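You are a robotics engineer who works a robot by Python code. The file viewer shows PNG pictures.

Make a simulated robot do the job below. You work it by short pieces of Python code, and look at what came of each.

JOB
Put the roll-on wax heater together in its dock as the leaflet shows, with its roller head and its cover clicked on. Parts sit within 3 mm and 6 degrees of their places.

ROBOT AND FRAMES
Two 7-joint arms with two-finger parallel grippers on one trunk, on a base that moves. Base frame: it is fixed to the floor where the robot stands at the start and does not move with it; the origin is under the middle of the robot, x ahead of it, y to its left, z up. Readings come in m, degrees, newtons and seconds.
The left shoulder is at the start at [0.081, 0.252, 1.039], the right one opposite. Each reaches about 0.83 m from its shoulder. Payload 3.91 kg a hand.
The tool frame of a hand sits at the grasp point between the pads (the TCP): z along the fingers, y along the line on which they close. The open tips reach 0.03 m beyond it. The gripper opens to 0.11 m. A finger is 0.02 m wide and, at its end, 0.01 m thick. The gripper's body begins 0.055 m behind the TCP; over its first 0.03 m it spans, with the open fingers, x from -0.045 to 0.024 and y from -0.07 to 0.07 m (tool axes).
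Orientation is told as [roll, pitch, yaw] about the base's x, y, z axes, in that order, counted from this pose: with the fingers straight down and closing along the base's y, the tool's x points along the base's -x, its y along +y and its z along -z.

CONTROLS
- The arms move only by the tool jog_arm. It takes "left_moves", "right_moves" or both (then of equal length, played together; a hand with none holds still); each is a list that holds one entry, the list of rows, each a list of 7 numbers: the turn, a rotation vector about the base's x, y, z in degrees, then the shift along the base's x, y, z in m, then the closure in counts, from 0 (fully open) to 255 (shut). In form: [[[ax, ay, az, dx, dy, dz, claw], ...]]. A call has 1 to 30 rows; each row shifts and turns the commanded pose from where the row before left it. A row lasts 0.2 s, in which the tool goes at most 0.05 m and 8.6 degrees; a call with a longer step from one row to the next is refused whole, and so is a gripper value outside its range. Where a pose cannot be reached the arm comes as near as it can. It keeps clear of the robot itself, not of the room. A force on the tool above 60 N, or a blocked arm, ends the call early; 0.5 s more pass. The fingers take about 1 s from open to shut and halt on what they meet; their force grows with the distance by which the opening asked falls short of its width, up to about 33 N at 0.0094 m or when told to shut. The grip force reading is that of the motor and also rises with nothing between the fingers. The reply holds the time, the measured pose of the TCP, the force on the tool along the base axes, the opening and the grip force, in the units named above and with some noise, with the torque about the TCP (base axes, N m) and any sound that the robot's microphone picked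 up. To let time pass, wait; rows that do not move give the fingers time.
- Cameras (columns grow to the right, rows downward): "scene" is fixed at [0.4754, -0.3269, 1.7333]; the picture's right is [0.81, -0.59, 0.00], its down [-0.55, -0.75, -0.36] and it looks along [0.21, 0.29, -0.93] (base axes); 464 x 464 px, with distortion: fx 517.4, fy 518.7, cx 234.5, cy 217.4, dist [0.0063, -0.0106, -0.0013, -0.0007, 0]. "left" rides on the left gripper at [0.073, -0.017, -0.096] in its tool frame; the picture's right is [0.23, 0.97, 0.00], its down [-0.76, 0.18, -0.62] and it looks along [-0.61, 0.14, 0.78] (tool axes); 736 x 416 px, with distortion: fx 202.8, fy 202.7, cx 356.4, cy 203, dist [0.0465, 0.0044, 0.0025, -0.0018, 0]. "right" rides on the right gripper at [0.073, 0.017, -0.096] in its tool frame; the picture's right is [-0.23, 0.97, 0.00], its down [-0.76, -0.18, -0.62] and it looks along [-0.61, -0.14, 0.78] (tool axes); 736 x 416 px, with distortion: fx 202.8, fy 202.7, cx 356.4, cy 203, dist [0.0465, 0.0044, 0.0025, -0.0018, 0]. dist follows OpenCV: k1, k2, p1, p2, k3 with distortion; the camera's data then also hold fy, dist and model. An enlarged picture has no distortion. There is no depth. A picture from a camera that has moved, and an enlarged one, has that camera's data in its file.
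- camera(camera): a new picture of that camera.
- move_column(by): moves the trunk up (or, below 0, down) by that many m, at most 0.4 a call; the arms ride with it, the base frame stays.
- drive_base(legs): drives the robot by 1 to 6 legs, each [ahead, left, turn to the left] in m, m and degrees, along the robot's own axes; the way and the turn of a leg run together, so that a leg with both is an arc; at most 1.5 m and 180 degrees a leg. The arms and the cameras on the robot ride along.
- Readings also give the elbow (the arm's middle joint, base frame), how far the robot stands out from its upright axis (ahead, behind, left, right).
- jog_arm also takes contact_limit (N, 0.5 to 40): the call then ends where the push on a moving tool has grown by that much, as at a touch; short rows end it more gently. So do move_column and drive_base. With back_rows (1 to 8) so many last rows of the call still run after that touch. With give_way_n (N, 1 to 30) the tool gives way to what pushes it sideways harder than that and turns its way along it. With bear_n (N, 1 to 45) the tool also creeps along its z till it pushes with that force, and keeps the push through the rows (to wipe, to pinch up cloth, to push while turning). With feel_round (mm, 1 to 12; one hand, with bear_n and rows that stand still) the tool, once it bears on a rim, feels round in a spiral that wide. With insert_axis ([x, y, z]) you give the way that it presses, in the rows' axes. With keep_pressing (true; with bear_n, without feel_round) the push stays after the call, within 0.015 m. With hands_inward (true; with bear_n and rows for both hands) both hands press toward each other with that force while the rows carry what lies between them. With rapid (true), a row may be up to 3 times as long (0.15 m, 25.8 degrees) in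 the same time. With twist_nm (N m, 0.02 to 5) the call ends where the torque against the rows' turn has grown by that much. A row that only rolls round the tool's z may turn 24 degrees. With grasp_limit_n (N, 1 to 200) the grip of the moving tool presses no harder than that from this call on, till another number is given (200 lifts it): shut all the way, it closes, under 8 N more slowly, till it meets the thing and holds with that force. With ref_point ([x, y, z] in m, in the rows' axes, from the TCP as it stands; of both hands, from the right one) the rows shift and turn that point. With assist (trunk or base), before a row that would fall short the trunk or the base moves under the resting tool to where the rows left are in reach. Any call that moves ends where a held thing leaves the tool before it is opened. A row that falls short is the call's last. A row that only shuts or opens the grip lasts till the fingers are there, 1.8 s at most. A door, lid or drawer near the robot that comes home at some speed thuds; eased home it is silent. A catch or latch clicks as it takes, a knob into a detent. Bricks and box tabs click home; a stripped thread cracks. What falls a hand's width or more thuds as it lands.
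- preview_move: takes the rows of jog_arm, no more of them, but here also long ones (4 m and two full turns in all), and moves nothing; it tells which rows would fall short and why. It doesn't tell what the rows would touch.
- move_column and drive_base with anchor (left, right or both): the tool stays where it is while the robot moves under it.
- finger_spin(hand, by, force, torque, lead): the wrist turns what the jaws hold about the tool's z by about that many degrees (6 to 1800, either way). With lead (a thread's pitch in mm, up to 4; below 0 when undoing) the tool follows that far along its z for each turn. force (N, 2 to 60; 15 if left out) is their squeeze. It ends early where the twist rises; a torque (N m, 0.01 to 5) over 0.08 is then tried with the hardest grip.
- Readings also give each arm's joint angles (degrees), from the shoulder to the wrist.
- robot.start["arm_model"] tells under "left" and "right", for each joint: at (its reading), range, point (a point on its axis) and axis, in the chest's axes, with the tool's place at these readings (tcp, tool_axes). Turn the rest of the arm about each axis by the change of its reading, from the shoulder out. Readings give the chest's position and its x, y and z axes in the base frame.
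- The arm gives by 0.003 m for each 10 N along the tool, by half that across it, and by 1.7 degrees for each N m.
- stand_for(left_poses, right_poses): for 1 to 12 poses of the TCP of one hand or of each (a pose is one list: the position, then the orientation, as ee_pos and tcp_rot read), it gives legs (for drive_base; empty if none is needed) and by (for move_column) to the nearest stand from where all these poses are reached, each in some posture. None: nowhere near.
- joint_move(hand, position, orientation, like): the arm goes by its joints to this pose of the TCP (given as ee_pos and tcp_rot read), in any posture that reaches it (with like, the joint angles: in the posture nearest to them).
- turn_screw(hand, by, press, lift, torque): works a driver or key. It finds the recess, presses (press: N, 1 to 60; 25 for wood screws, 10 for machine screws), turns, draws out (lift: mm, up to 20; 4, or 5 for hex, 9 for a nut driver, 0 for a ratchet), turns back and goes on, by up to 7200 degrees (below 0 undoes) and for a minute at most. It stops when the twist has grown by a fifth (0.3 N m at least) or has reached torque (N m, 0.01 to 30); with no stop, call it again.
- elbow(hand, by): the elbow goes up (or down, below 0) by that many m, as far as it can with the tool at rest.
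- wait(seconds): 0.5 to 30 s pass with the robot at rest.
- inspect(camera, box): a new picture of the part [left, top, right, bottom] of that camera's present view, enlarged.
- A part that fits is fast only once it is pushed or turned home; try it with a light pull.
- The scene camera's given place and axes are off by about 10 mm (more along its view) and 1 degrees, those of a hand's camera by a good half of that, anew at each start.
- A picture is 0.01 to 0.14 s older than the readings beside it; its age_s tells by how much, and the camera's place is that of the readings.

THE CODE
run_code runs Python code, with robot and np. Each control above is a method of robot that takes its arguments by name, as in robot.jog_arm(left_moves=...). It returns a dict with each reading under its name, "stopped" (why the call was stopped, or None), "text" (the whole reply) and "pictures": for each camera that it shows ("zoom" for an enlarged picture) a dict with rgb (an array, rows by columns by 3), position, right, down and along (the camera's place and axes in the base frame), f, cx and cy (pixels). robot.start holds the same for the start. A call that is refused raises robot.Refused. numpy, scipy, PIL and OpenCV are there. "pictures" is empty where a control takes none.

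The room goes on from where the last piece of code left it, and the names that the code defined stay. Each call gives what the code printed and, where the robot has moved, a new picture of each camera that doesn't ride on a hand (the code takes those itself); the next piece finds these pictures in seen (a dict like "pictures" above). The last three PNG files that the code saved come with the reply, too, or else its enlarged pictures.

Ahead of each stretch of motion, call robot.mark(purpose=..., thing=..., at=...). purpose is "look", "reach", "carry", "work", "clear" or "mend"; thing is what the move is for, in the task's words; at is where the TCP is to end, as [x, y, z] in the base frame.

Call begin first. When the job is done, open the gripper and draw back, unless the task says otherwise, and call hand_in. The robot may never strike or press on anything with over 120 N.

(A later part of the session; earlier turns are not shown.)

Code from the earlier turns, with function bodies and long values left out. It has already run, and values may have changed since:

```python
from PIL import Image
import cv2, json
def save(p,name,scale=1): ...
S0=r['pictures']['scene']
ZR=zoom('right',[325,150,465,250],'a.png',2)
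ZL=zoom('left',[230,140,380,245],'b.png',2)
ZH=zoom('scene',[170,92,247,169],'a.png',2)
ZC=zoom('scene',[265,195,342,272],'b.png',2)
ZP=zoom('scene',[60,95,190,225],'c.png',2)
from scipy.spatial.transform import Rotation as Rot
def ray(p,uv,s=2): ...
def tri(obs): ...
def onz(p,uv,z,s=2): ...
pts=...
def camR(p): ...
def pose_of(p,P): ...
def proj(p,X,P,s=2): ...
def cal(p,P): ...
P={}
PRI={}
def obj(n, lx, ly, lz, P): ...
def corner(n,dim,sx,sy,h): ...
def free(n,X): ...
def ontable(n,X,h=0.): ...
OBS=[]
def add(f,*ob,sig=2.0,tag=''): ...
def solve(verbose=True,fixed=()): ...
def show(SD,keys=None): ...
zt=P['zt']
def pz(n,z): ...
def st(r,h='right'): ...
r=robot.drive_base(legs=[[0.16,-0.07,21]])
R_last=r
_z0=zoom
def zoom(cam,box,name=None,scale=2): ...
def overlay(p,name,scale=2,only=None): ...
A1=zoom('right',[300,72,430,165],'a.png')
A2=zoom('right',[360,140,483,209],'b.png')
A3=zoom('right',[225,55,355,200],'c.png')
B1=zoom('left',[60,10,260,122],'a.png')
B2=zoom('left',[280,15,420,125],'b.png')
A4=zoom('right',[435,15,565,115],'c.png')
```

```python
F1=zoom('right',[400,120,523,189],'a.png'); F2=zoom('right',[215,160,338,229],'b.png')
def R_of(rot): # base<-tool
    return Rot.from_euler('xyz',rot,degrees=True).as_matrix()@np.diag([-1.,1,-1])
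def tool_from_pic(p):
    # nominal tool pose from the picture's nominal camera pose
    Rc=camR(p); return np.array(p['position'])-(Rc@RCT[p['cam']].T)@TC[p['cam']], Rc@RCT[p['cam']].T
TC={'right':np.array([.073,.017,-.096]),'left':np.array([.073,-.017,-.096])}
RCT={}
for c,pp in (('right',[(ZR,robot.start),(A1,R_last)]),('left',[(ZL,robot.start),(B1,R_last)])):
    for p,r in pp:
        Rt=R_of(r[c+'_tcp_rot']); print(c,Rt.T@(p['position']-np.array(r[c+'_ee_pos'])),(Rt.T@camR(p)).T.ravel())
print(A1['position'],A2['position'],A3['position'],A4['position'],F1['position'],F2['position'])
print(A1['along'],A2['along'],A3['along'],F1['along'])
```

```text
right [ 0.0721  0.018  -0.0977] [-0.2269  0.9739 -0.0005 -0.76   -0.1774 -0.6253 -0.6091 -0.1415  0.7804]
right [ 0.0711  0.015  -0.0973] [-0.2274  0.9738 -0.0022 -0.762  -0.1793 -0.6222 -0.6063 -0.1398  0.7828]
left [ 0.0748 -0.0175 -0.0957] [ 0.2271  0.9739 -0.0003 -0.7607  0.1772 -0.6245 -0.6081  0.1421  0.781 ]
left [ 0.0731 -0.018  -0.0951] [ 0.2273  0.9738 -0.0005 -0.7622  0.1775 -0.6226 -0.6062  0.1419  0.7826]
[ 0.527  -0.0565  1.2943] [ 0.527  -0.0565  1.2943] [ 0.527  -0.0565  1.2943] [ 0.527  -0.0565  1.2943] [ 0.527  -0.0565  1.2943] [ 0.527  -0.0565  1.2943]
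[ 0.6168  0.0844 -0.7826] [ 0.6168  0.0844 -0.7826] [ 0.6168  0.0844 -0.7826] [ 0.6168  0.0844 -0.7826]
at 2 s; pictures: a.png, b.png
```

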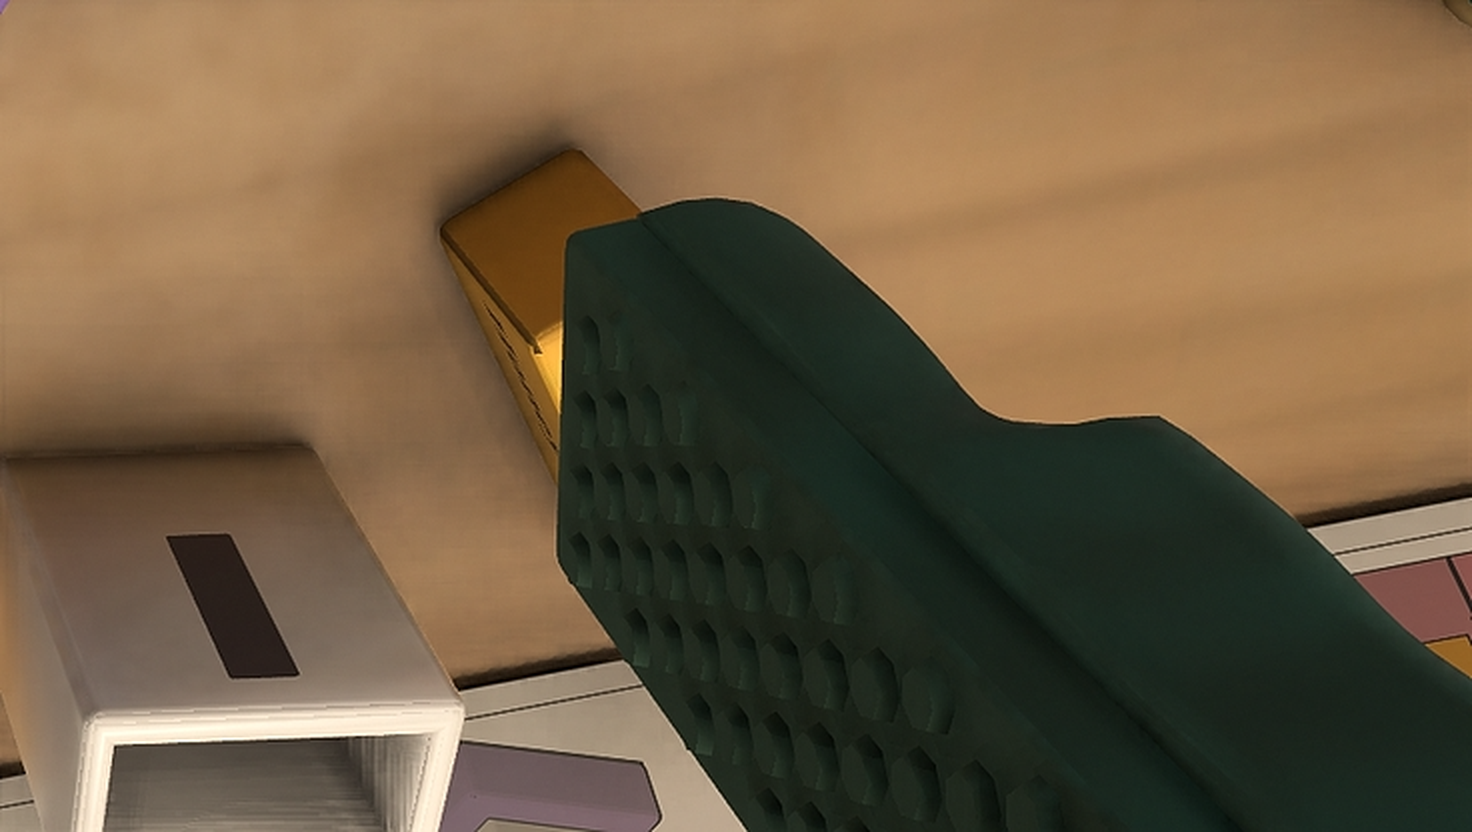

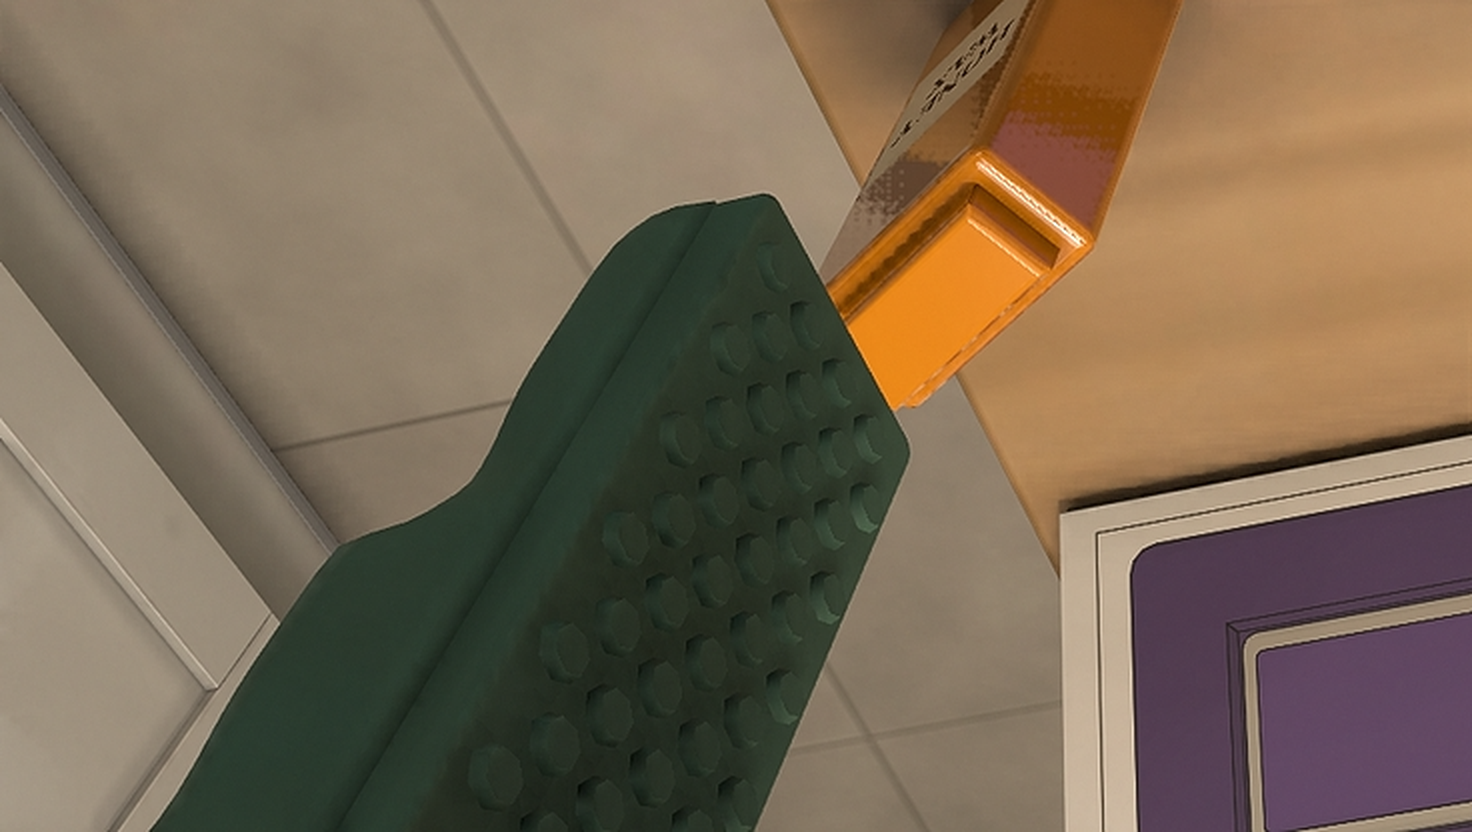

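```python
def mk(sgn):
    a=np.arcsin(.2271); t=np.arcsin(.6237)
    r=np.array([-sgn*np.sin(a),np.cos(a),0]); rad=np.array([np.cos(a),sgn*np.sin(a),0])
    al=-np.sin(t)*rad+np.cos(t)*np.array([0,0,1]); return np.array([r,np.cross(al,r),al]).T
RCT={'right':mk(1),'left':mk(-1)}; print(RCT['right'].T)
def stn(name,*ps,st=.0004,sr=.06):
    for p in ps: p['stn']=name
    for i in range(3):
        if name+'_st%d'%i not in P:
            P[name+'_st%d'%i]=0.; PRI[name+'_st%d'%i]=(0,st); P[name+'_sr%d'%i]=0.; PRI[name+'_sr%d'%i]=(0,np.radians(sr))
def pose_of(p,P):
    c=p['cam']
    if '_R' not in p: p['_R']=camR(p)
    R=p['_R']
    dr=np.array([P[c+'_r%d'%i] for i in range(3)]); dt=np.array([P[c+'_t%d'%i] for i in range(3)])
    if p.get('stn'):
        s=p['stn']; dr=dr+np.array([P[s+'_sr%d'%i] for i in range(3)]); dt=dt+np.array([P[s+'_st%d'%i] for i in range(3)])
    return np.array(p['position'])+R@dt, R@cv2.Rodrigues(dr)[0]
def cal(p,P):
    o,R=pose_of(p,P); q=dict(p); q.update(position=o,right=R[:,0],down=R[:,1],along=R[:,2]); q.pop('_R',None); return q
def intool(p):
    q={k:v for k,v in p.items() if k not in('_R','stn')}; R=RCT[p['cam']]
    q.update(position=TC[p['cam']],right=R[:,0],down=R[:,1],along=R[:,2]); return q
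stn('r0',ZR,st=.001,sr=.1); stn('l0',ZL,st=.001,sr=.1); stn('r1',A1,A2,A3,A4); stn('l1',B1,B2)
P.update(fx=.007,fz=.03,fy=.055); PRI['fz']=(.03,.001); PRI['fy']=(.055,.0005)
F1t=intool(F1);F2t=intool(F2)
add(lambda P:np.array([P['fx'],P['fy'],P['fz']]),(F1t,(567,233)),sig=4,tag='f')
add(lambda P:np.array([-P['fx'],P['fy'],P['fz']]),(F1t,(557,563)),sig=4,tag='f')
add(lambda P:np.array([P['fx'],-P['fy'],P['fz']]),(F2t,(773,192)),sig=4,tag='f')
add(lambda P:np.array([-P['fx'],-P['fy'],P['fz']]),(F2t,(912,447)),sig=4,tag='f')
for sx,sy,a,b in ((-1,1,(699,396),(678,362)),(1,1,(767,593),(766,600)),(1,-1,(485,695),(430,567)),(-1,-1,(406,509),(308,309))):
    add(corner('dock','dki',sx,sy,'dock_h'),(A1,a),tag='d1'); add(corner('dock','dki',sx,sy,'dock_h'),(B1,b),sig=3,tag='d1')
add(corner('dock','dkf',1,-1,'dock_f'),(A1,(495,637)),(B1,(532,533)),sig=3,tag='df1')
for sx,sy,a,b in ((-1,1,(1077,94),(1114,252)),(1,1,(1206,183),(1249,413)),(1,-1,(1033,445),(1086,589)),(-1,-1,(913,370),(945,449))):
    add(corner('cov','cv',sx,sy,'cov_h'),(A1,a),(B1,b),tag='c1')
add(corner('cov','cv',-1,1,0),(A1,(1050,70)),(B1,(1196,247)),sig=2.5,tag='c1');add(corner('cov','cv',-1,-1,0),(A1,(895,327)),sig=2.5,tag='c1');add(corner('cov','cv',1,1,0),(B1,(1318,397)),sig=2.5,tag='c1')
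for sx,sy,a in ((-1,1,(934,461)),(1,1,(893,652)),(1,-1,(531,665)),(-1,-1,(556,473))): add(corner('heat','ho',sx,sy,'heat_h'),(A2,a),sig=4,tag='h1')
for sx,sy,a in ((-1,1,(907,489)),(1,1,(874,630)),(1,-1,(559,642)),(-1,-1,(578,501))): add(corner('heat','hi',sx,sy,'heat_h'),(A2,a),sig=4,tag='hi1')
add(corner('heat','ho',-1,1,0),(A2,(780,204)),sig=4,tag='h1');add(corner('heat','ho',-1,-1,0),(A2,(467,219)),sig=4,tag='h1')
# window as a model feature on the heater's front face
OBS[:]=[o for o in OBS if o[4]!='']
P.update(win_w=.0115,win_d=.039,win_0=.038,win_1=.08); PRI['win_d']=(.039,.001)
add(corner('heat','win',-1,1,'win_0'),*pts['win_BL'],(A2,(698,293)),sig=1.2,tag='w')
add(corner('heat','win',-1,-1,'win_0'),*pts['win_BR'],(A2,(635,296)),sig=1.2,tag='w')
add(corner('heat','win',-1,1,'win_1'),(ZH,(331,411)),(A2,(768,435)),sig=1.2,tag='w')
add(corner('heat','win',-1,-1,'win_1'),(ZH,(386,459)),(A2,(699,438)),sig=1.2,tag='w')
for k in list(P):
    if k.startswith('wB'): del P[k]
OBS[:]=[o for o in OBS if o[4] not in('pk',)]; del P['pk_0'],P['pk_1']
add(free('pk',[.595,.143,.855]),*pts['pink'],(A4,(347,726)),(B2,(293,703)),sig=1.5,tag='pk')
add(free('pk2',[.47,.11,.855]),(ZP,(270,846)),(A4,(371,126)),(B2,(320,82)),sig=1.5,tag='pk2')
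add(ontable('ph',[.51,.179],.001),(A4,(677,365)),(B2,(608,499)),sig=4,tag='ph')
add(ontable('tc',[0,0],-.001),(A3,(418,90)),sig=4,tag='tc')
add(corner('cart','co',-1,1,0),(A1,(221,693)),(B1,(208,447)),sig=4,tag='cb1');add(corner('cart','co',1,1,0),(A1,(294,758)),(B1,(319,567)),sig=4,tag='cb1')
F2['stn']='r1'
add(corner('cart','co',-1,1,'cart_h'),(F2,(979,146)),sig=4,tag='ct1');add(corner('cart','co',1,1,'cart_h'),(F2,(1097,241)),sig=4,tag='ct1')
add(corner('rol','ro',-1,1,0),(A1,(139,187)),sig=4,tag='r1');add(corner('rol','ro',1,1,0),(A1,(171,308)),sig=4,tag='r1');add(corner('rol','ro',1,1,'rol_h'),(A1,(156,329)),sig=4,tag='r1')
add(corner('rol','ro',-1,-1,0),(A3,(625,238)),sig=4,tag='r1')
SD=solve(); show({k:v for k,v in SD.items() if '_s' not in k})
r=robot.camera(camera='right'); print(r['text'])
```

```text
[[-0.2271  0.9739  0.    ]
 [-0.7612 -0.1775 -0.6237]
 [-0.6074 -0.1416  0.7817]]
rms 0.6434440447067428
  big 5 dBL left [490. 503.] [2.4031 4.5199]
  big 10 dFR right [846. 427.] [-4.5412  3.2747]
  big 133 r1 right [625. 238.] [10.9072 -5.3874]
scene_r0 0.08°±0.15; scene_t0 7.4±2.1; scene_r1 0.76°±0.12; scene_t1 -11.2±2.3; scene_r2 -1.26°±0.13; scene_t2 16.8±2.9; right_r0 0.49°±0.16; right_t0 -2.6±0.5; right_r1 -0.39°±0.16; right_t1 2.9±0.7; right_r2 0.18°±0.10; right_t2 6.1±1.5; left_r0 0.23°±0.19; left_t0 -4.9±1.6; left_r1 -0.18°±0.16; left_t1 7.1±1.9; left_r2 0.09°±0.15; left_t2 13.0±1.9; zt 840.4±2.9; dock_x 678.7±1.5; dock_y -56.5±0.9; dock_a 27.58°±0.21; dki_w 68.8±0.4; dki_d 44.8±0.4; dock_h 38.9±0.5; dkf_w 64.3±0.9; dkf_d 39.9±0.9; dock_f 13.9±0.9; heat_x 747.7±1.7; heat_y 102.0±1.2; heat_a 10.00°±0.26; ho_w 62.7±0.5; ho_d 38.9±0.5; hi_w 54.2±0.5; hi_d 28.6±0.5; heat_h 98.0±0.7; cart_x 767.6±1.8; cart_y -152.7±1.2; cart_a 49.68°±0.26; co_w 51.3±0.5; co_d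 25.0±0.4; cart_h 105.4±1.0; lab_w 39.8±0.3; lab_d 26.5±0.7; lab_0 29.7±0.8; lab_1 69.4±0.8; cov_x 611.3±1.2; cov_y 33.8±0.9; cov_a 68.28°±0.20; cv_w 58.2±0.3; cv_d 31.9±0.2; cov_h 34.1±0.5; rol_x 643.8±1.4; rol_y -183.8±1.2; rol_a 13.61°±0.46; ro_w 51.5±0.5; ro_d 25.1±0.5; rol_h 16.1±1.7; tc_0 604.6±1.5; tc_1 -277.7±1.6; ph_0 531.5±1.2; ph_1 181.0±1.4; fx 9.6±0.2; fz 30.0±1.0; fy 55.2±0.5; win_w 11.5±0.2; win_d 40.7±0.5; win_0 37.7±0.5; win_1 89.1±0.7; pk_0 608.3±1.3; pk_1 140.2±1.2; pk_2 842.2±3.0; pk2_0 502.0±1.1; pk2_1 100.1±1.1; pk2_2 842.1±3.0
taken
at 2 s; pictures: none, as the robot has not moved
```

```python
zt=P['zt']; Sc=cal(dict(S0,cam='scene'),P)
a=onz(Sc,(347,192),zt); b=onz(Sc,(712,412),zt); t=(a-b)/np.linalg.norm(a-b); n=np.array([t[1],-t[0],0])
o,d=ray(Sc,(893,120)); top=o+d*((b-o)@t)/(d@t); print(a,b,top,'lean',np.degrees(np.arctan2((top-b)@n,top[2]-zt)), 'heater gap',(b-obj('heat',0,0,0,P))@n, 'cart gap',(b-obj('cart',0,0,0,P))@n)
def cur_from(p):
    o,R=tool_from_pic(p); return o,R
def yaw_of(R):
    return Rot.from_matrix(R@np.diag([-1.,1,-1])).as_euler('xyz',degrees=True)
o,R=cur_from(A1); print(o,yaw_of(R))
CMD={'p':o.copy(),'R':R.copy(),'g':0}
def cnt(op): return float(np.clip(255*(1-op/0.11),0,255))
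def plan(way,n=None,vmax=.035,wmax=6.5,ease=True):
    """way: list of (pos,yaw or R,claw); smooth path from the commanded pose"""
    ps=[CMD['p']]+[np.array(w[0],float) for w in way]
    Rs=[CMD['R']]+[R_of([0,0,w[1]]) if np.isscalar(w[1]) else w[1] for w in way]
    gs=[CMD['g']]+[w[2] for w in way]
    seg=[max(np.linalg.norm(ps[i+1]-ps[i])/vmax,np.degrees(Rot.from_matrix(Rs[i+1]@Rs[i].T).magnitude())/wmax,1e-3) for i in range(len(way))]
    T=np.concatenate([[0],np.cumsum(seg)])
    if n is None: n=int(np.ceil(T[-1]*(1.2 if ease else 1)))+(1 if ease else 0)
    u=np.linspace(0,1,n+1)
    if ease: u=0.55*u+0.45*(3*u*u-2*u**3)
    from scipy.spatial.transform import Slerp
    sl=Slerp(T,Rot.from_matrix(np.array(Rs))); tt=np.clip(u*T[-1],0,T[-1])
    pp=np.array([np.interp(tt,T,np.array(ps)[:,i]) for i in range(3)]).T; RR=sl(tt); gg=np.interp(tt,T,gs)
    rows=[]
    for i in range(n):
        rows.append([*map(float,np.degrees((RR[i+1]*RR[i].inv()).as_rotvec())),*map(float,pp[i+1]-pp[i]),int(round(gg[i+1]))])
    return rows,(ps[-1],Rs[-1],gs[-1])
def go(way,tail=0,**kw):
    global R_last
    pk={k:kw.pop(k) for k in ('n','vmax','wmax','ease') if k in kw}
    rows,end=plan(way,**pk); rows+= [[0,0,0,0,0,0,rows[-1][6]]]*tail
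    r=robot.jog_arm(right_moves=[rows],**kw); R_last=r
    CMD.update(p=end[0].copy(),R=end[1].copy(),g=end[2]); st(r)
    extra=[l for l in r['text'].split('\n') if not l.startswith(('time_s','left_','right_','trunk','robot x','stands','chest'))]
    if extra: print(extra)
    return r
def here():
    p=robot.camera(camera='right')['pictures']['right']; p['cam']='right'; o,R=tool_from_pic(p); print('cam-derived tcp',o,yaw_of(R),'cmd',CMD['p'],yaw_of(CMD['R'])); return p,o,R
Hpre=np.array([P['heat_x'],P['heat_y'],zt+P['heat_h']+0.03+0.025])
rows,_=plan([(Hpre+[-.02,-.015,.05],11,cnt(.09)),(Hpre,10,cnt(.085))]); print(len(rows))
print(robot.preview_move(right_moves=[rows])['text'])
```

```text
[0.7517 0.237  0.8404] [ 0.9015 -0.1551  0.8404] [ 0.9064 -0.1532  1.2523] lean 0.7263081336874959 heater gap 0.05190940607011621 cart gap 0.12426323358386988
[ 0.6011 -0.0463  1.1982] [ 0.0471  0.0755 20.8833]
12
every row is in reach
at 2 s; pictures: scene
```

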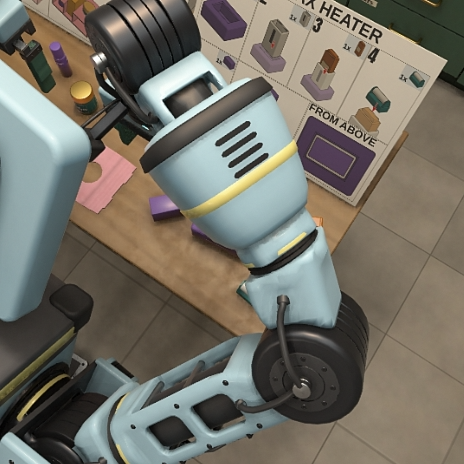

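```python
o,d=ray(Sc,(398,0)); q=o+d*((a-o)@t)/(d@t); print(q,'lean',np.degrees(np.arctan2((q-a)@n,q[2]-zt)))
F2c=cal(F2,P); b2=onz(F2c,(1060,515),zt); o,d=ray(F2c,(1065,830)); q=o+d*((b2-o)@t)/(d@t); print(b2,q,'lean',np.degrees(np.arctan2((q-b2)@n,q[2]-zt)))
lean=np.arctan2((q-b2)@n,q[2]-zt); nn=n*np.cos(lean)-np.array([0,0,1])*np.sin(lean)
o,d=ray(Sc,(893,120)); print('top',o+d*((b-o)@nn)/(d@nn))
```

```text
[0.8459 0.273  1.0093] lean 30.835190013863635
[ 0.9007 -0.1575  0.8404] [ 0.9359 -0.144   0.907 ] lean 29.529545445602526
top [ 1.0393 -0.1006  1.102 ]
at 2 s; pictures: none, as the robot has not moved
```

```python
robot.mark(purpose='reach',thing='heater',at=[P['heat_x'],P['heat_y'],zt+P['heat_h']-0.005])
r=go([(Hpre+[-.02,-.015,.05],11,cnt(.09)),(Hpre,10,cnt(.085))])
p,o,R=here(); R2=p; save(p,'a.png',2)
```

```text
t 4.9 stopped None | pos [0.7455, 0.1029, 0.9931] rot [0.0, 0.0, 10.2] F [0.3, 0.1, 0.1] M [0.02, -0.01, -0.02] open 0.0853 grip 0.0
["right joints allow a turn about the tool's z of: [300.0, -60.0]"]
cam-derived tcp [0.7475 0.1035 0.9943] [ 0.0304  0.0015 10.2386] cmd [0.7477 0.102  0.9934] [ 0.  0. 10.]
at 5 s; pictures: scene, a.png
```

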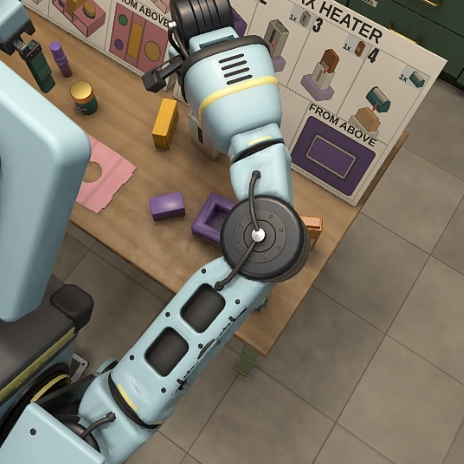

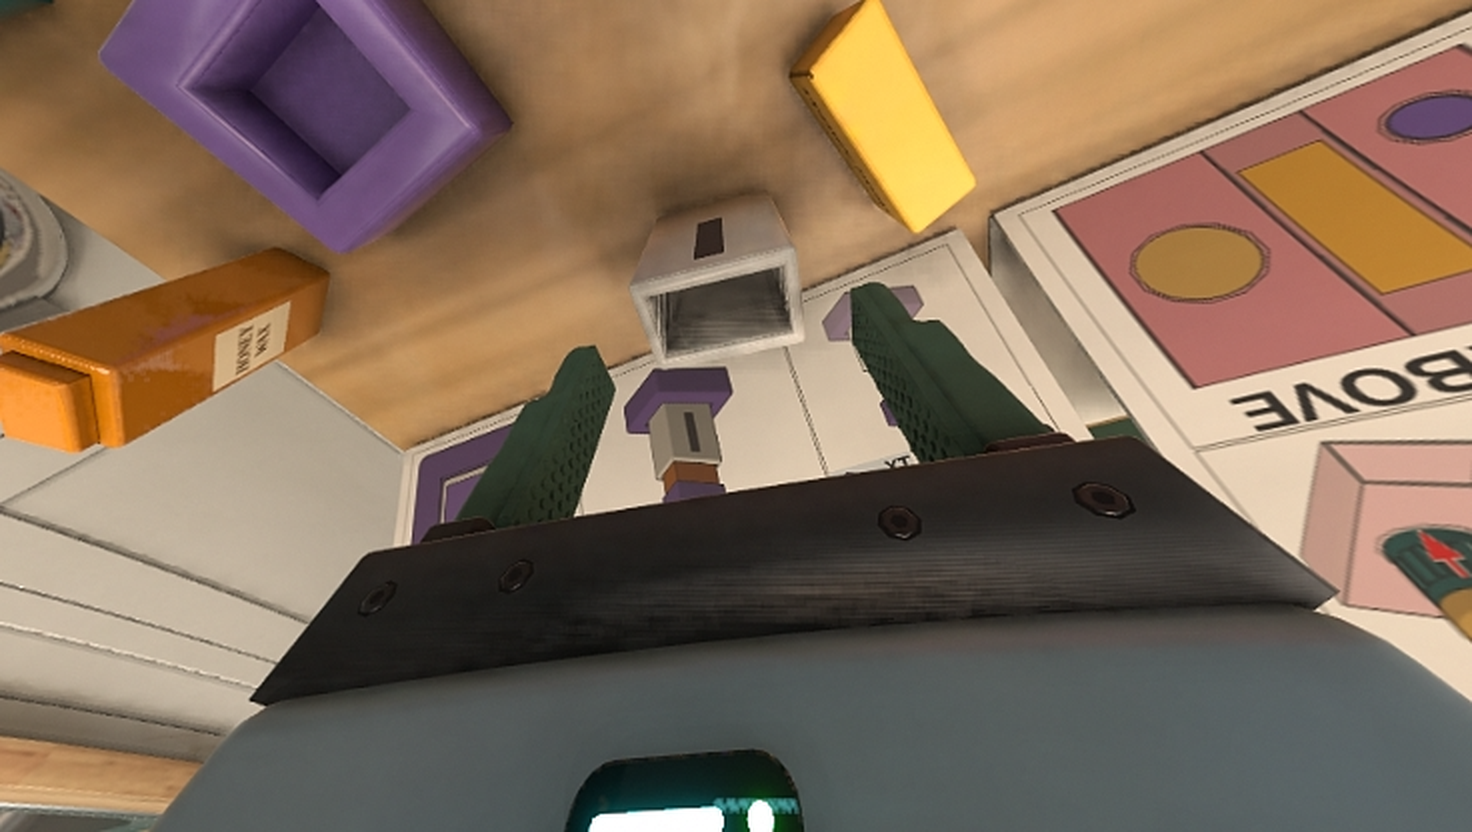

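```python
C1=zoom('right',[275,90,450,205],'a.png'); C2=zoom('right',[40,0,270,130],'b.png'); C3=zoom('right',[0,110,200,235],'c.png')
```

```text
at 5 s; pictures: a.png, b.png, c.png
```

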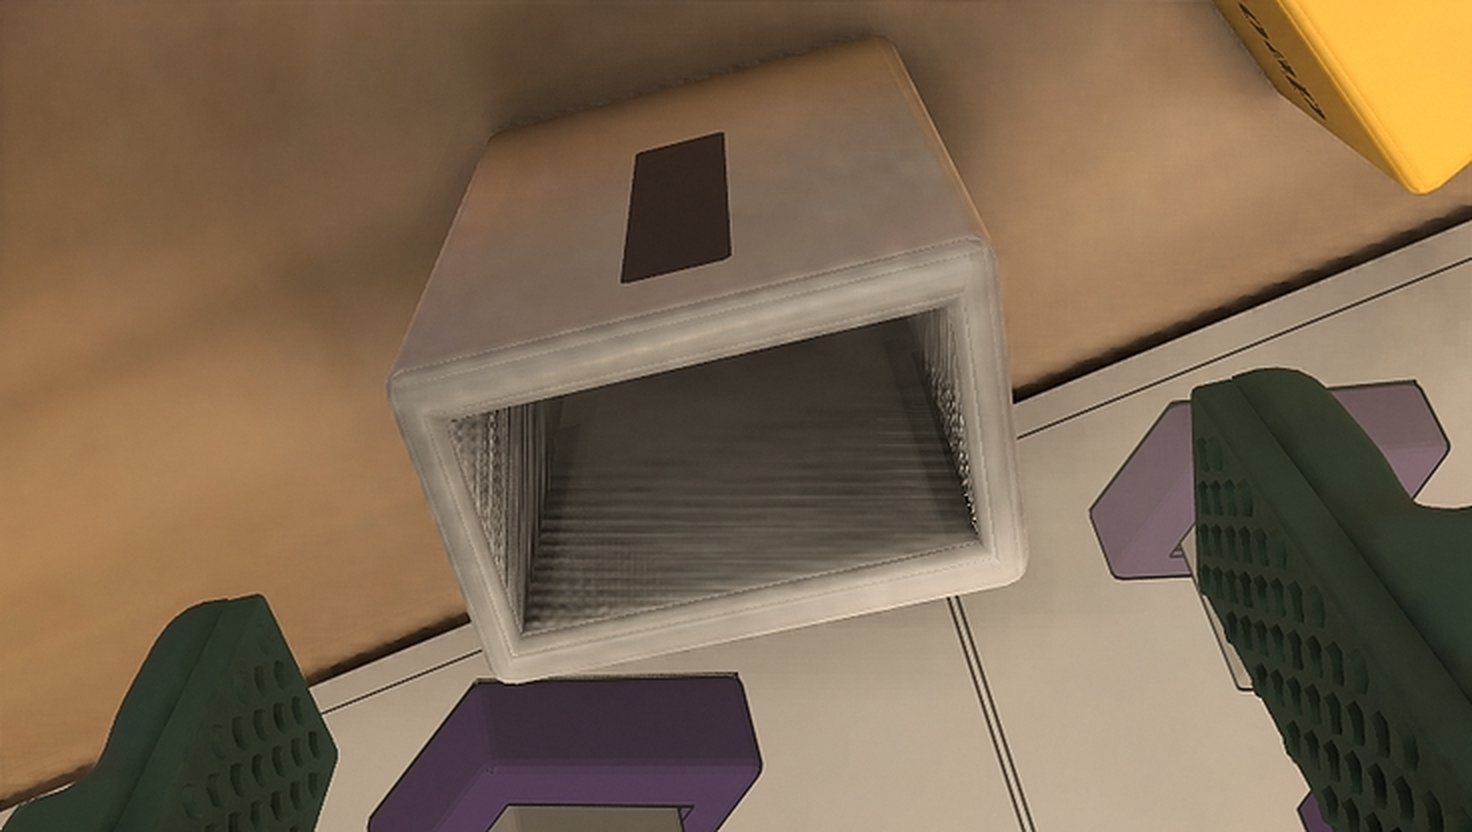

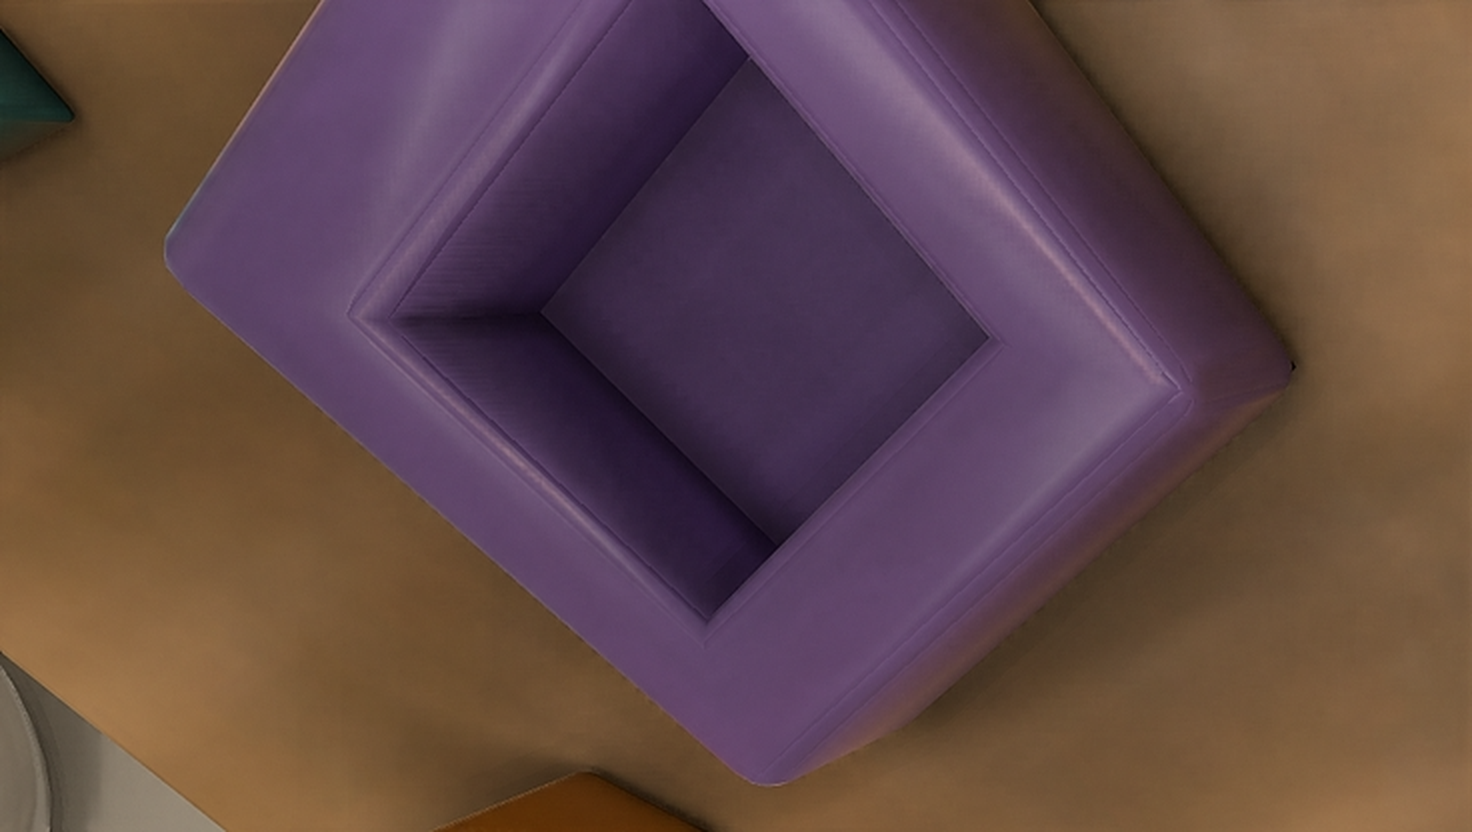

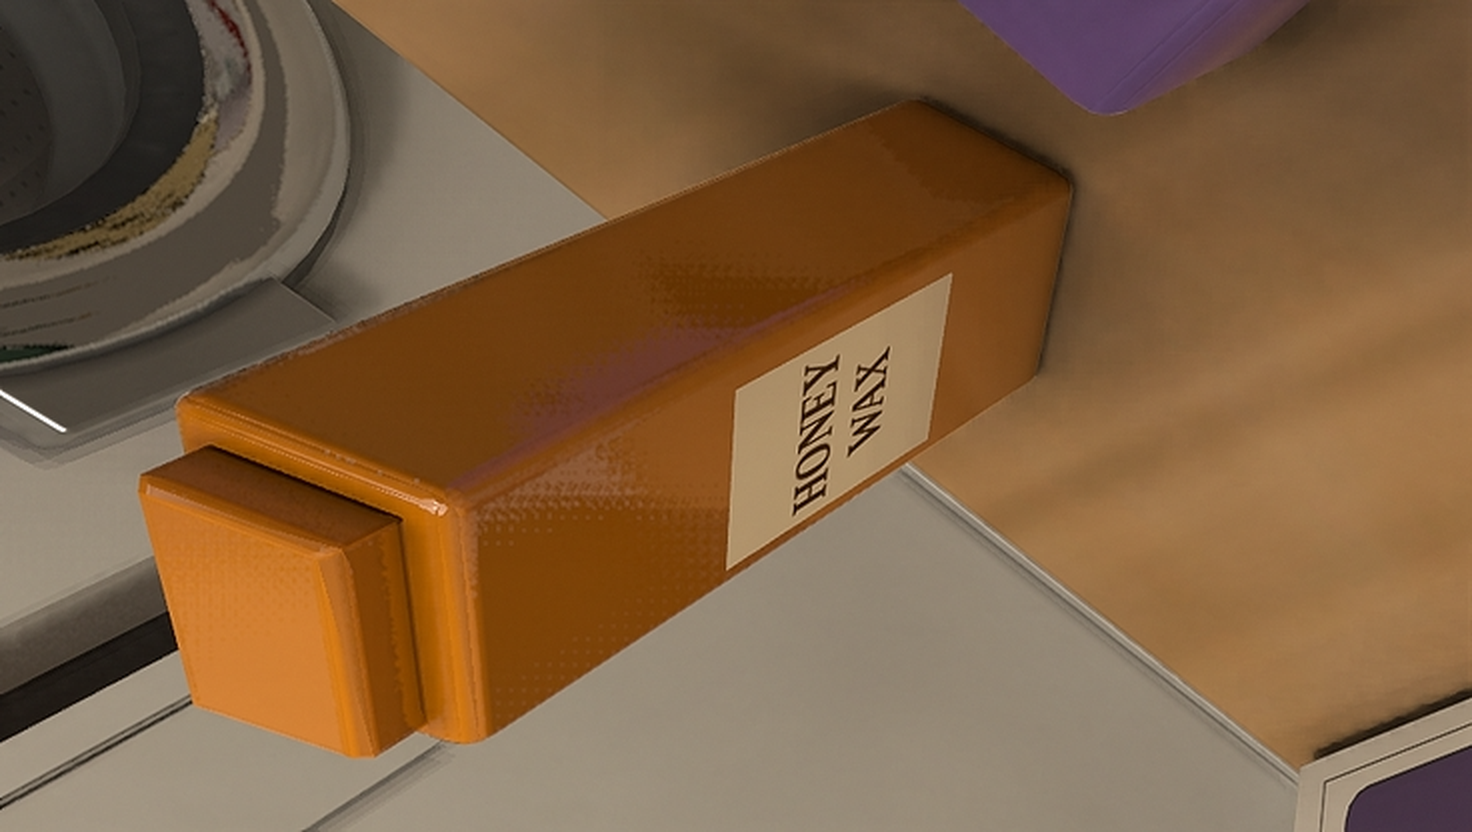

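```python
stn('r2',C1,C2,C3)
for sy,h,uv in ((1,'win_0',(723,132)),(-1,'win_0',(637,154)),(1,'win_1',(732,256)),(-1,'win_1',(621,284))): add(corner('heat','win',-1,sy,h),(C1,uv),sig=1.2,tag='w2')
for sx,sy,a_ in ((-1,1,(992,236)),(1,1,(1026,582)),(1,-1,(495,687)),(-1,-1,(385,380))): add(corner('heat','ho',sx,sy,'heat_h'),(C1,a_),sig=6,tag='h2')
add(corner('heat','ho',-1,1,0),(C1,(890,32)),sig=5,tag='h2');add(corner('heat','ho',-1,-1,0),(C1,(490,134)),sig=5,tag='h2')
add(corner('dock','dki',1,-1,'dock_h'),(C2,(706,646)),sig=4,tag='d2') if False else None
for sy,h,uv in ((1,'lab_0',(952,273)),(-1,'lab_0',(928,440)),(1,'lab_1',(736,390)),(-1,'lab_1',(727,570))): add(corner('cart','lab',1,sy,h),(C3,uv),sig=1.2,tag='l2')
for nm,sx,sy,h in (('dki',1,-1,'dock_h'),('dki',-1,-1,'dock_h'),('dki',1,1,'dock_h'),('dkf',-1,-1,'dock_f'),('dkf',1,-1,'dock_f')): print(nm,sx,sy,proj(C2,corner('dock',nm,sx,sy,h)(P),P))
```

```text
dki 1 -1 [[701.8514 630.3449]]
dki -1 -1 [[349.9666 303.5217]]
dki 1 1 [[1003.5367  333.7658]]
dkf -1 -1 [[541.801  303.4609]]
dkf 1 -1 [[809.8719 570.3246]]
at 5 s; pictures: none, as the robot has not moved
```

```python
add(corner('dock','dki',1,-1,'dock_h'),(C2,(706,646)),sig=4,tag='d2')
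add(corner('dock','dki',-1,-1,'dock_h'),(C2,(347,315)),sig=3,tag='d2')
add(corner('dock','dki',1,1,'dock_h'),(C2,(1005,342)),sig=3,tag='d2')
add(corner('dock','dkf',-1,-1,'dock_f'),(C2,(541,313)),sig=3,tag='d2')
P.update(nk_w=.043,nk_d=.017,nk_h=.113)
add(corner('cart','nk',1,1,'cart_h'),(C3,(401,518)),sig=3,tag='nk');add(corner('cart','nk',-1,1,'cart_h'),(C3,(213,446)),sig=3,tag='nk');add(corner('cart','nk',1,-1,'cart_h'),(C3,(426,728)),sig=3,tag='nk')
add(corner('cart','nk',-1,1,'cart_h'),(ZC,(343,377)),(F2,(974,184)),sig=2,tag='nk');add(corner('cart','nk',-1,-1,'cart_h'),(ZC,(661,407)),sig=2,tag='nk');add(corner('cart','nk',1,1,'cart_h'),(F2,(1061,250)),sig=2,tag='nk')
add(corner('cart','nk',1,1,'nk_h'),(C3,(334,552)),sig=5,tag='nk');add(corner('cart','nk',-1,1,'nk_h'),(C3,(133,478)),sig=5,tag='nk');add(corner('cart','nk',1,-1,'nk_h'),(C3,(366,761)),sig=5,tag='nk')
C1t=intool(C1); hy=.0853/2
add(lambda P:np.array([P['fx'],P['fy']-.055+hy,P['fz']]),(C1t,(1191,389)),sig=4,tag='f2')
add(lambda P:np.array([P['fx'],-P['fy']+.055-hy,P['fz']]),(C1t,(262,593)),sig=4,tag='f2')
add(lambda P:np.array([-P['fx'],-P['fy']+.055-hy,P['fz']]),(C1t,(339,752)),sig=4,tag='f2')
OBS[:]=[o for o in OBS if not(o[4]=='r1' and o[0] is A3)]
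SD=solve(); show({k:v for k,v in SD.items() if '_s' not in k}); show(SD,['r0','l0','r1','l1','r2'])
```

```text
rms 0.6480531147351968
  big 5 dBL left [490. 503.] [2.1953 4.5207]
  big 6 dBR scene [656. 364.] [-4.3883 -0.5126]
  big 10 dFR right [846. 427.] [-4.8074  4.1235]
  big 24 ct scene [301. 412.] [ 4.9845 -8.0584]
scene_r0 0.04°±0.11; scene_t0 7.7±1.8; scene_r1 0.76°±0.10; scene_t1 -13.1±1.8; scene_r2 -1.31°±0.10; scene_t2 16.0±2.0; right_r0 0.37°±0.08; right_t0 -2.8±0.3; right_r1 -0.33°±0.09; right_t1 2.6±0.7; right_r2 0.23°±0.08; right_t2 6.0±1.4; left_r0 0.19°±0.19; left_t0 -4.8±1.3; left_r1 -0.14°±0.15; left_t1 8.2±1.7; left_r2 0.06°±0.14; left_t2 12.6±1.7; zt 841.1±1.7; dock_x 679.5±0.8; dock_y -55.9±0.5; dock_a 27.67°±0.17; dki_w 68.9±0.3; dki_d 44.9±0.2; dock_h 39.3±0.4; dkf_w 64.1±0.9; dkf_d 40.1±0.7; dock_f 14.3±0.8; heat_x 748.6±0.8; heat_y 102.8±0.4; heat_a 10.02°±0.22; ho_w 62.7±0.4; ho_d 38.8±0.4; hi_w 54.3±0.4; hi_d 28.7±0.4; heat_h 98.1±0.5; cart_x 768.9±0.9; cart_y -151.9±0.6; cart_a 49.80°±0.17; co_w 51.6±0.5; co_d 25.0±0.4; cart_h 107.1±0.5; lab_w 39.9±0.2; lab_d 26.4±0.3; lab_0 29.2±0.5; lab_1 69.0±0.5; cov_x 612.2±0.7; cov_y 34.5±0.4; cov_a 68.33°±0.18; cv_w 58.2±0.2; cv_d 31.9±0.2; cov_h 34.2±0.5; rol_x 644.9±0.9; rol_y -183.1±0.6; rol_a 13.59°±0.45; ro_w 51.4±0.4; ro_d 25.1±0.5; rol_h 15.9±1.7; tc_0 605.7±1.0; tc_1 -277.1±0.9; ph_0 532.2±0.8; ph_1 181.6±0.7; fx 9.6±0.1; fz 30.0±1.0; fy 55.3±0.4; win_w 11.7±0.1; win_d 40.7±0.4; win_0 37.8±0.5; win_1 89.1±0.5; pk_0 609.1±0.8; pk_1 140.9±0.6; pk_2 842.9±1.8; pk2_0 502.9±0.8; pk2_1 100.6±0.6; pk2_2 842.8±1.9; nk_w 42.1±0.3; nk_d 16.7±0.2; nk_h 114.3±0.6
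r0_st0 -0.5±0.8; r0_sr0 0.9±1.4; r0_st1 -0.1±0.8; r0_sr1 -0.8±1.4; r0_st2 0.8±0.9; r0_sr2 -0.2±1.5; l0_st0 0.3±0.8; l0_sr0 0.0±1.5; l0_st1 0.1±0.8; l0_sr1 0.7±1.5; l0_st2 0.4±0.8; l0_sr2 -0.2±1.5; r1_st0 0.2±0.4; r1_sr0 -0.6±0.9; r1_st1 0.3±0.4; r1_sr1 0.8±1.0; r1_st2 -0.3±0.4; r1_sr2 -0.5±0.9; l1_st0 -0.1±0.4; l1_sr0 0.0±1.0; l1_st1 0.0±0.4; l1_sr1 -0.3±1.0; l1_st2 -0.0±0.4; l1_sr2 0.1±1.0; r2_st0 -0.1±0.4; r2_sr0 0.5±1.0; r2_st1 -0.4±0.4; r2_sr1 -0.6±1.0; r2_st2 0.1±0.4; r2_sr2 0.8±0.9
at 5 s; pictures: none, as the robot has not moved
```

```python
def sync():
    p=robot.camera(camera='right')['pictures']['right']; p['cam']='right'; o,R=tool_from_pic(p)
    CMD['p']=o.copy(); CMD['R']=R.copy(); return p
sync(); zt=P['zt']
G=np.array([P['heat_x'],P['heat_y'],zt+P['heat_h']-0.005]); ya=np.degrees(P['heat_a'])
r=go([(G+[0,0,.035],ya,cnt(.082)),(G,ya,cnt(.078))],vmax=.02)
r=robot.jog_arm(right_moves=[[[0,0,0,0,0,0,255]]],grasp_limit_n=22); CMD['g']=255; st(r); print(r['text'].split('\n')[-3:])
p,o,R=here(); save(p,'a.png',2); D1=zoom('right',[260,100,470,250],'b.png')
```

```text
t 6.6 stopped None | pos [0.7475, 0.102, 0.935] rot [0.0, 0.0, 9.6] F [-0.5, 0.1, 0.3] M [-0.03, -0.01, 0.01] open 0.0781 grip 0.0
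["right joints allow a turn about the tool's z of: [300.0, -60.0]"]
t 7.6 stopped None | pos [0.7474, 0.102, 0.9352] rot [0.0, 0.0, 9.7] F [0.1, 0.2, 2.1] M [-0.05, 0.02, 0.02] open 0.0638 grip 20.0
['stands out: [0.643, 0.316, 0.454, 0.389]', 'chest position: [0.2265, -0.0164, 1.0508]', 'chest axes: [[0.7782, 0.2978, -0.5529], [-0.3574, 0.9339, 0.0], [0.5163, 0.1976, 0.8333]]']
cam-derived tcp [0.7479 0.1034 0.9342] [-0.0205  0.1074  9.6416] cmd [0.7486 0.1028 0.9341] [ 0.      0.     10.0206]
at 8 s; pictures: scene, a.png, b.png
```

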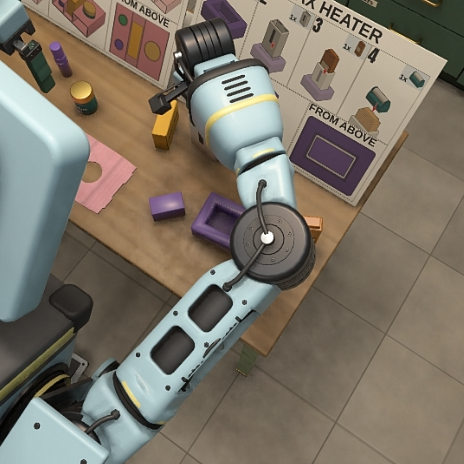

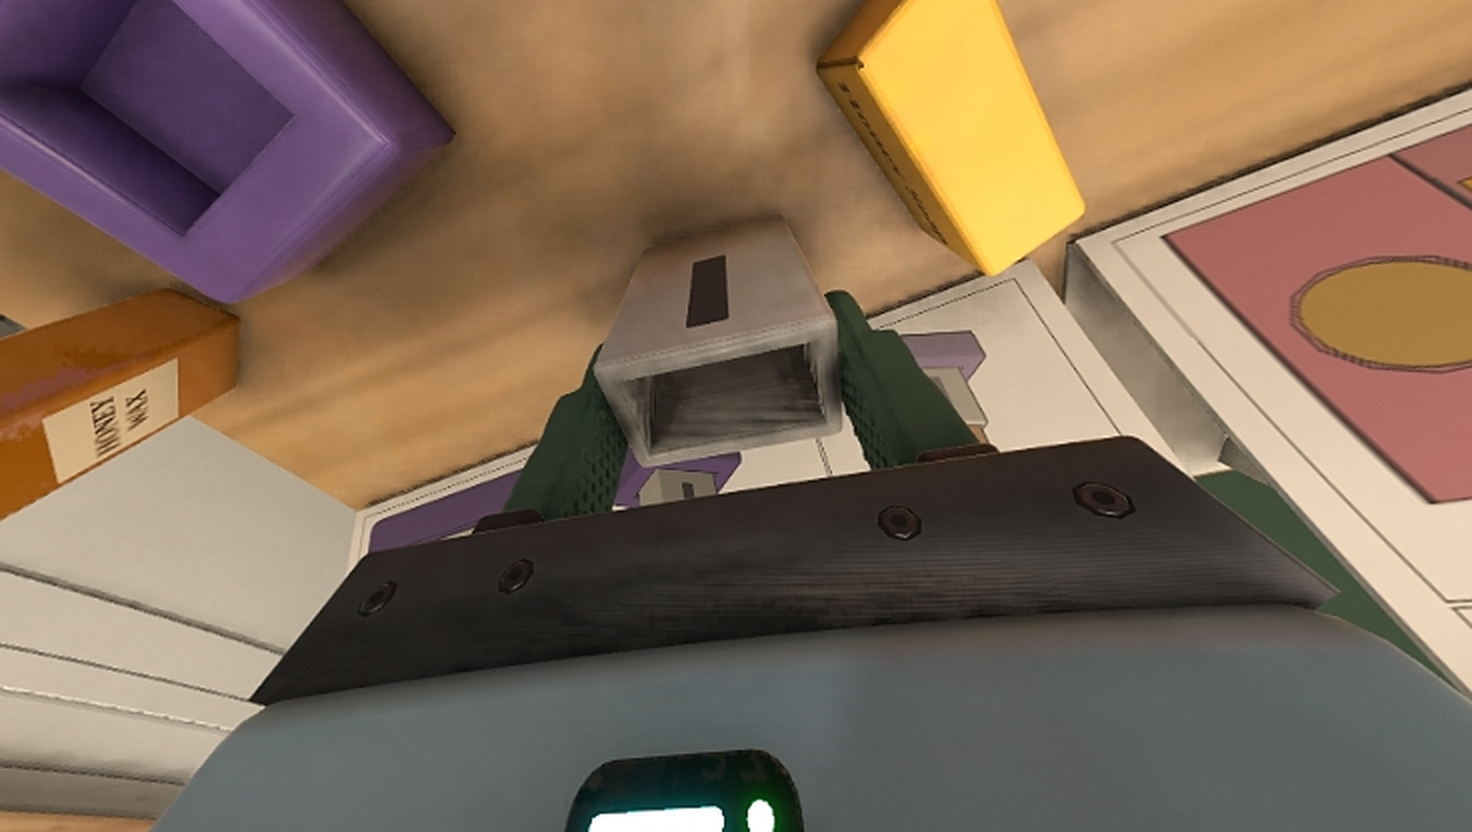

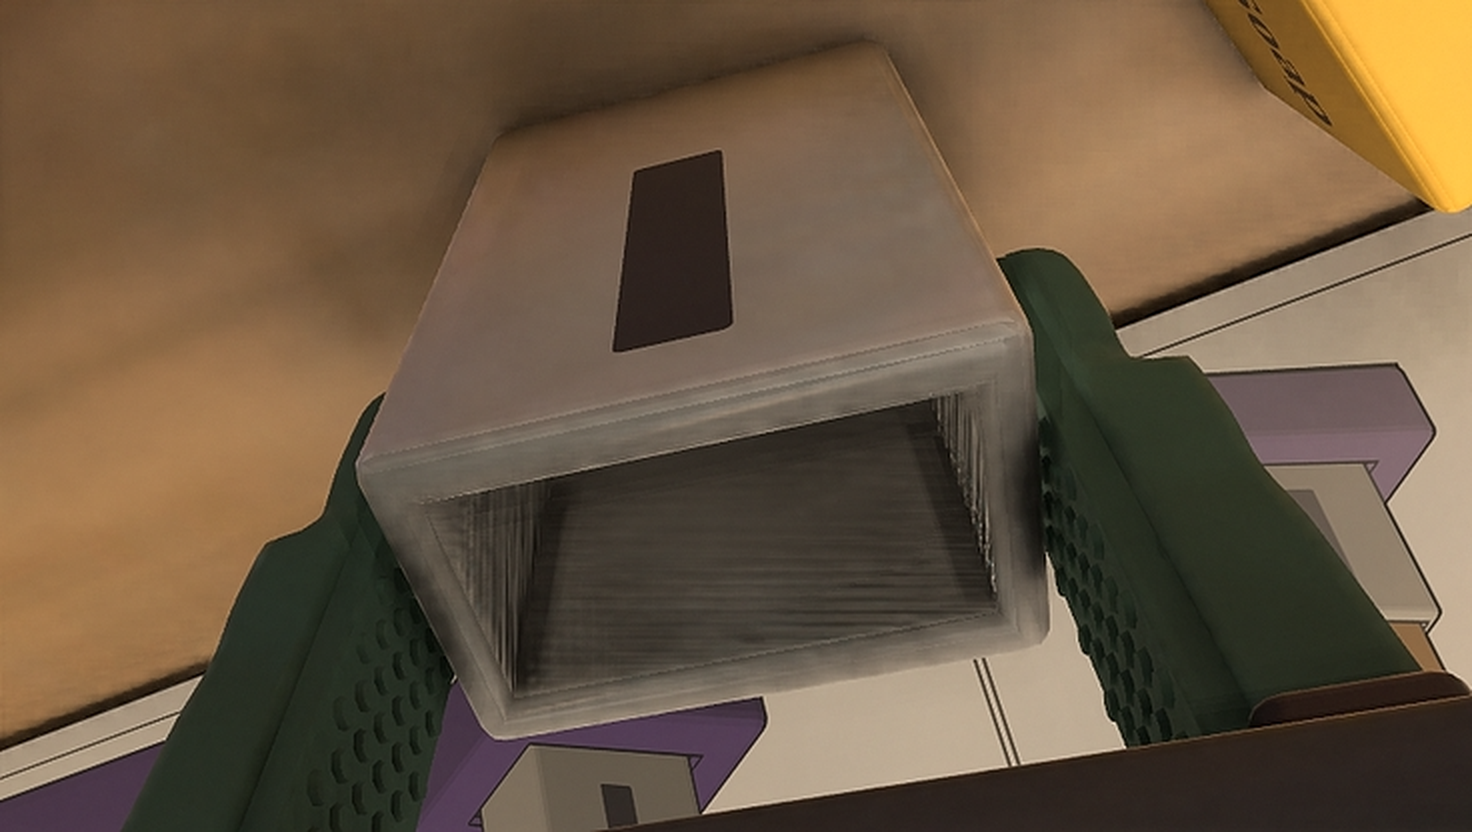

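```python
Hgrip=o.copy(); Rg=R.copy()
def rel(n,o,R):
    a=yaw_of(R)[2]; d=np.array([P[n+'_x'],P[n+'_y']])-o[:2]; c,s=np.cos(np.radians(a)),np.sin(np.radians(a))
    return np.array([c*d[0]+s*d[1],-s*d[0]+c*d[1]]), np.degrees(P[n+'_a'])-a
print(rel('heat',o,R))
for sy,h,uv in ((1,'win_0',(721,150)),(-1,'win_0',(634,171)),(1,'win_1',(733,325)),(-1,'win_1',(612,353))): print(proj(D1,corner('heat','win',-1,sy,h)(P),P)-uv)
Dk=np.array([P['dock_x'],P['dock_y']]); yd=np.degrees(P['dock_a'])
ax=np.array([np.cos(P['dock_a']),np.sin(P['dock_a']),0]); ay=np.array([-ax[1],ax[0],0])
hov=np.array([*Dk,o[2]+P['dock_h']+0.009])-ax*0.0006
robot.mark(purpose='carry',thing='heater',at=[*Dk,o[2]+P['dock_f']])
g0=CMD['p'].copy()
r=go([(g0+[-.003,-.004,.04],ya+1,255),(g0+[-.018,-.035,.063],ya+5,255),(hov+[.008,.02,.014],yd-2,255),(hov,yd,255)],vmax=.03)
p,o,R=here(); save(p,'a.png',2); E1=zoom('right',[260,60,480,200],'b.png'); E2=zoom('left',[40,0,260,125],'c.png')
```

```text
(array([ 0.0006, -0.0007]), np.float64(0.3790020496416133))
[[-3.1594  8.5305]]
[[-3.0947  9.1046]]
[[-5.4696 14.1917]]
[[-4.0063 12.8805]]
t 10.2 stopped None | pos [0.6777, -0.0571, 0.9815] rot [-0.1, 0.1, 27.6] F [-0.3, -0.5, -1.1] M [0.0, 0.01, -0.01] open 0.0638 grip 19.7
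["right joints allow a turn about the tool's z of: [300.0, -50.0]"]
cam-derived tcp [ 0.6791 -0.056   0.9843] [-0.1041  0.1712 27.65  ] cmd [ 0.679  -0.0562  0.9825] [ 0.      0.     27.6737]
at 10 s; pictures: scene, a.png, b.png, c.png
```

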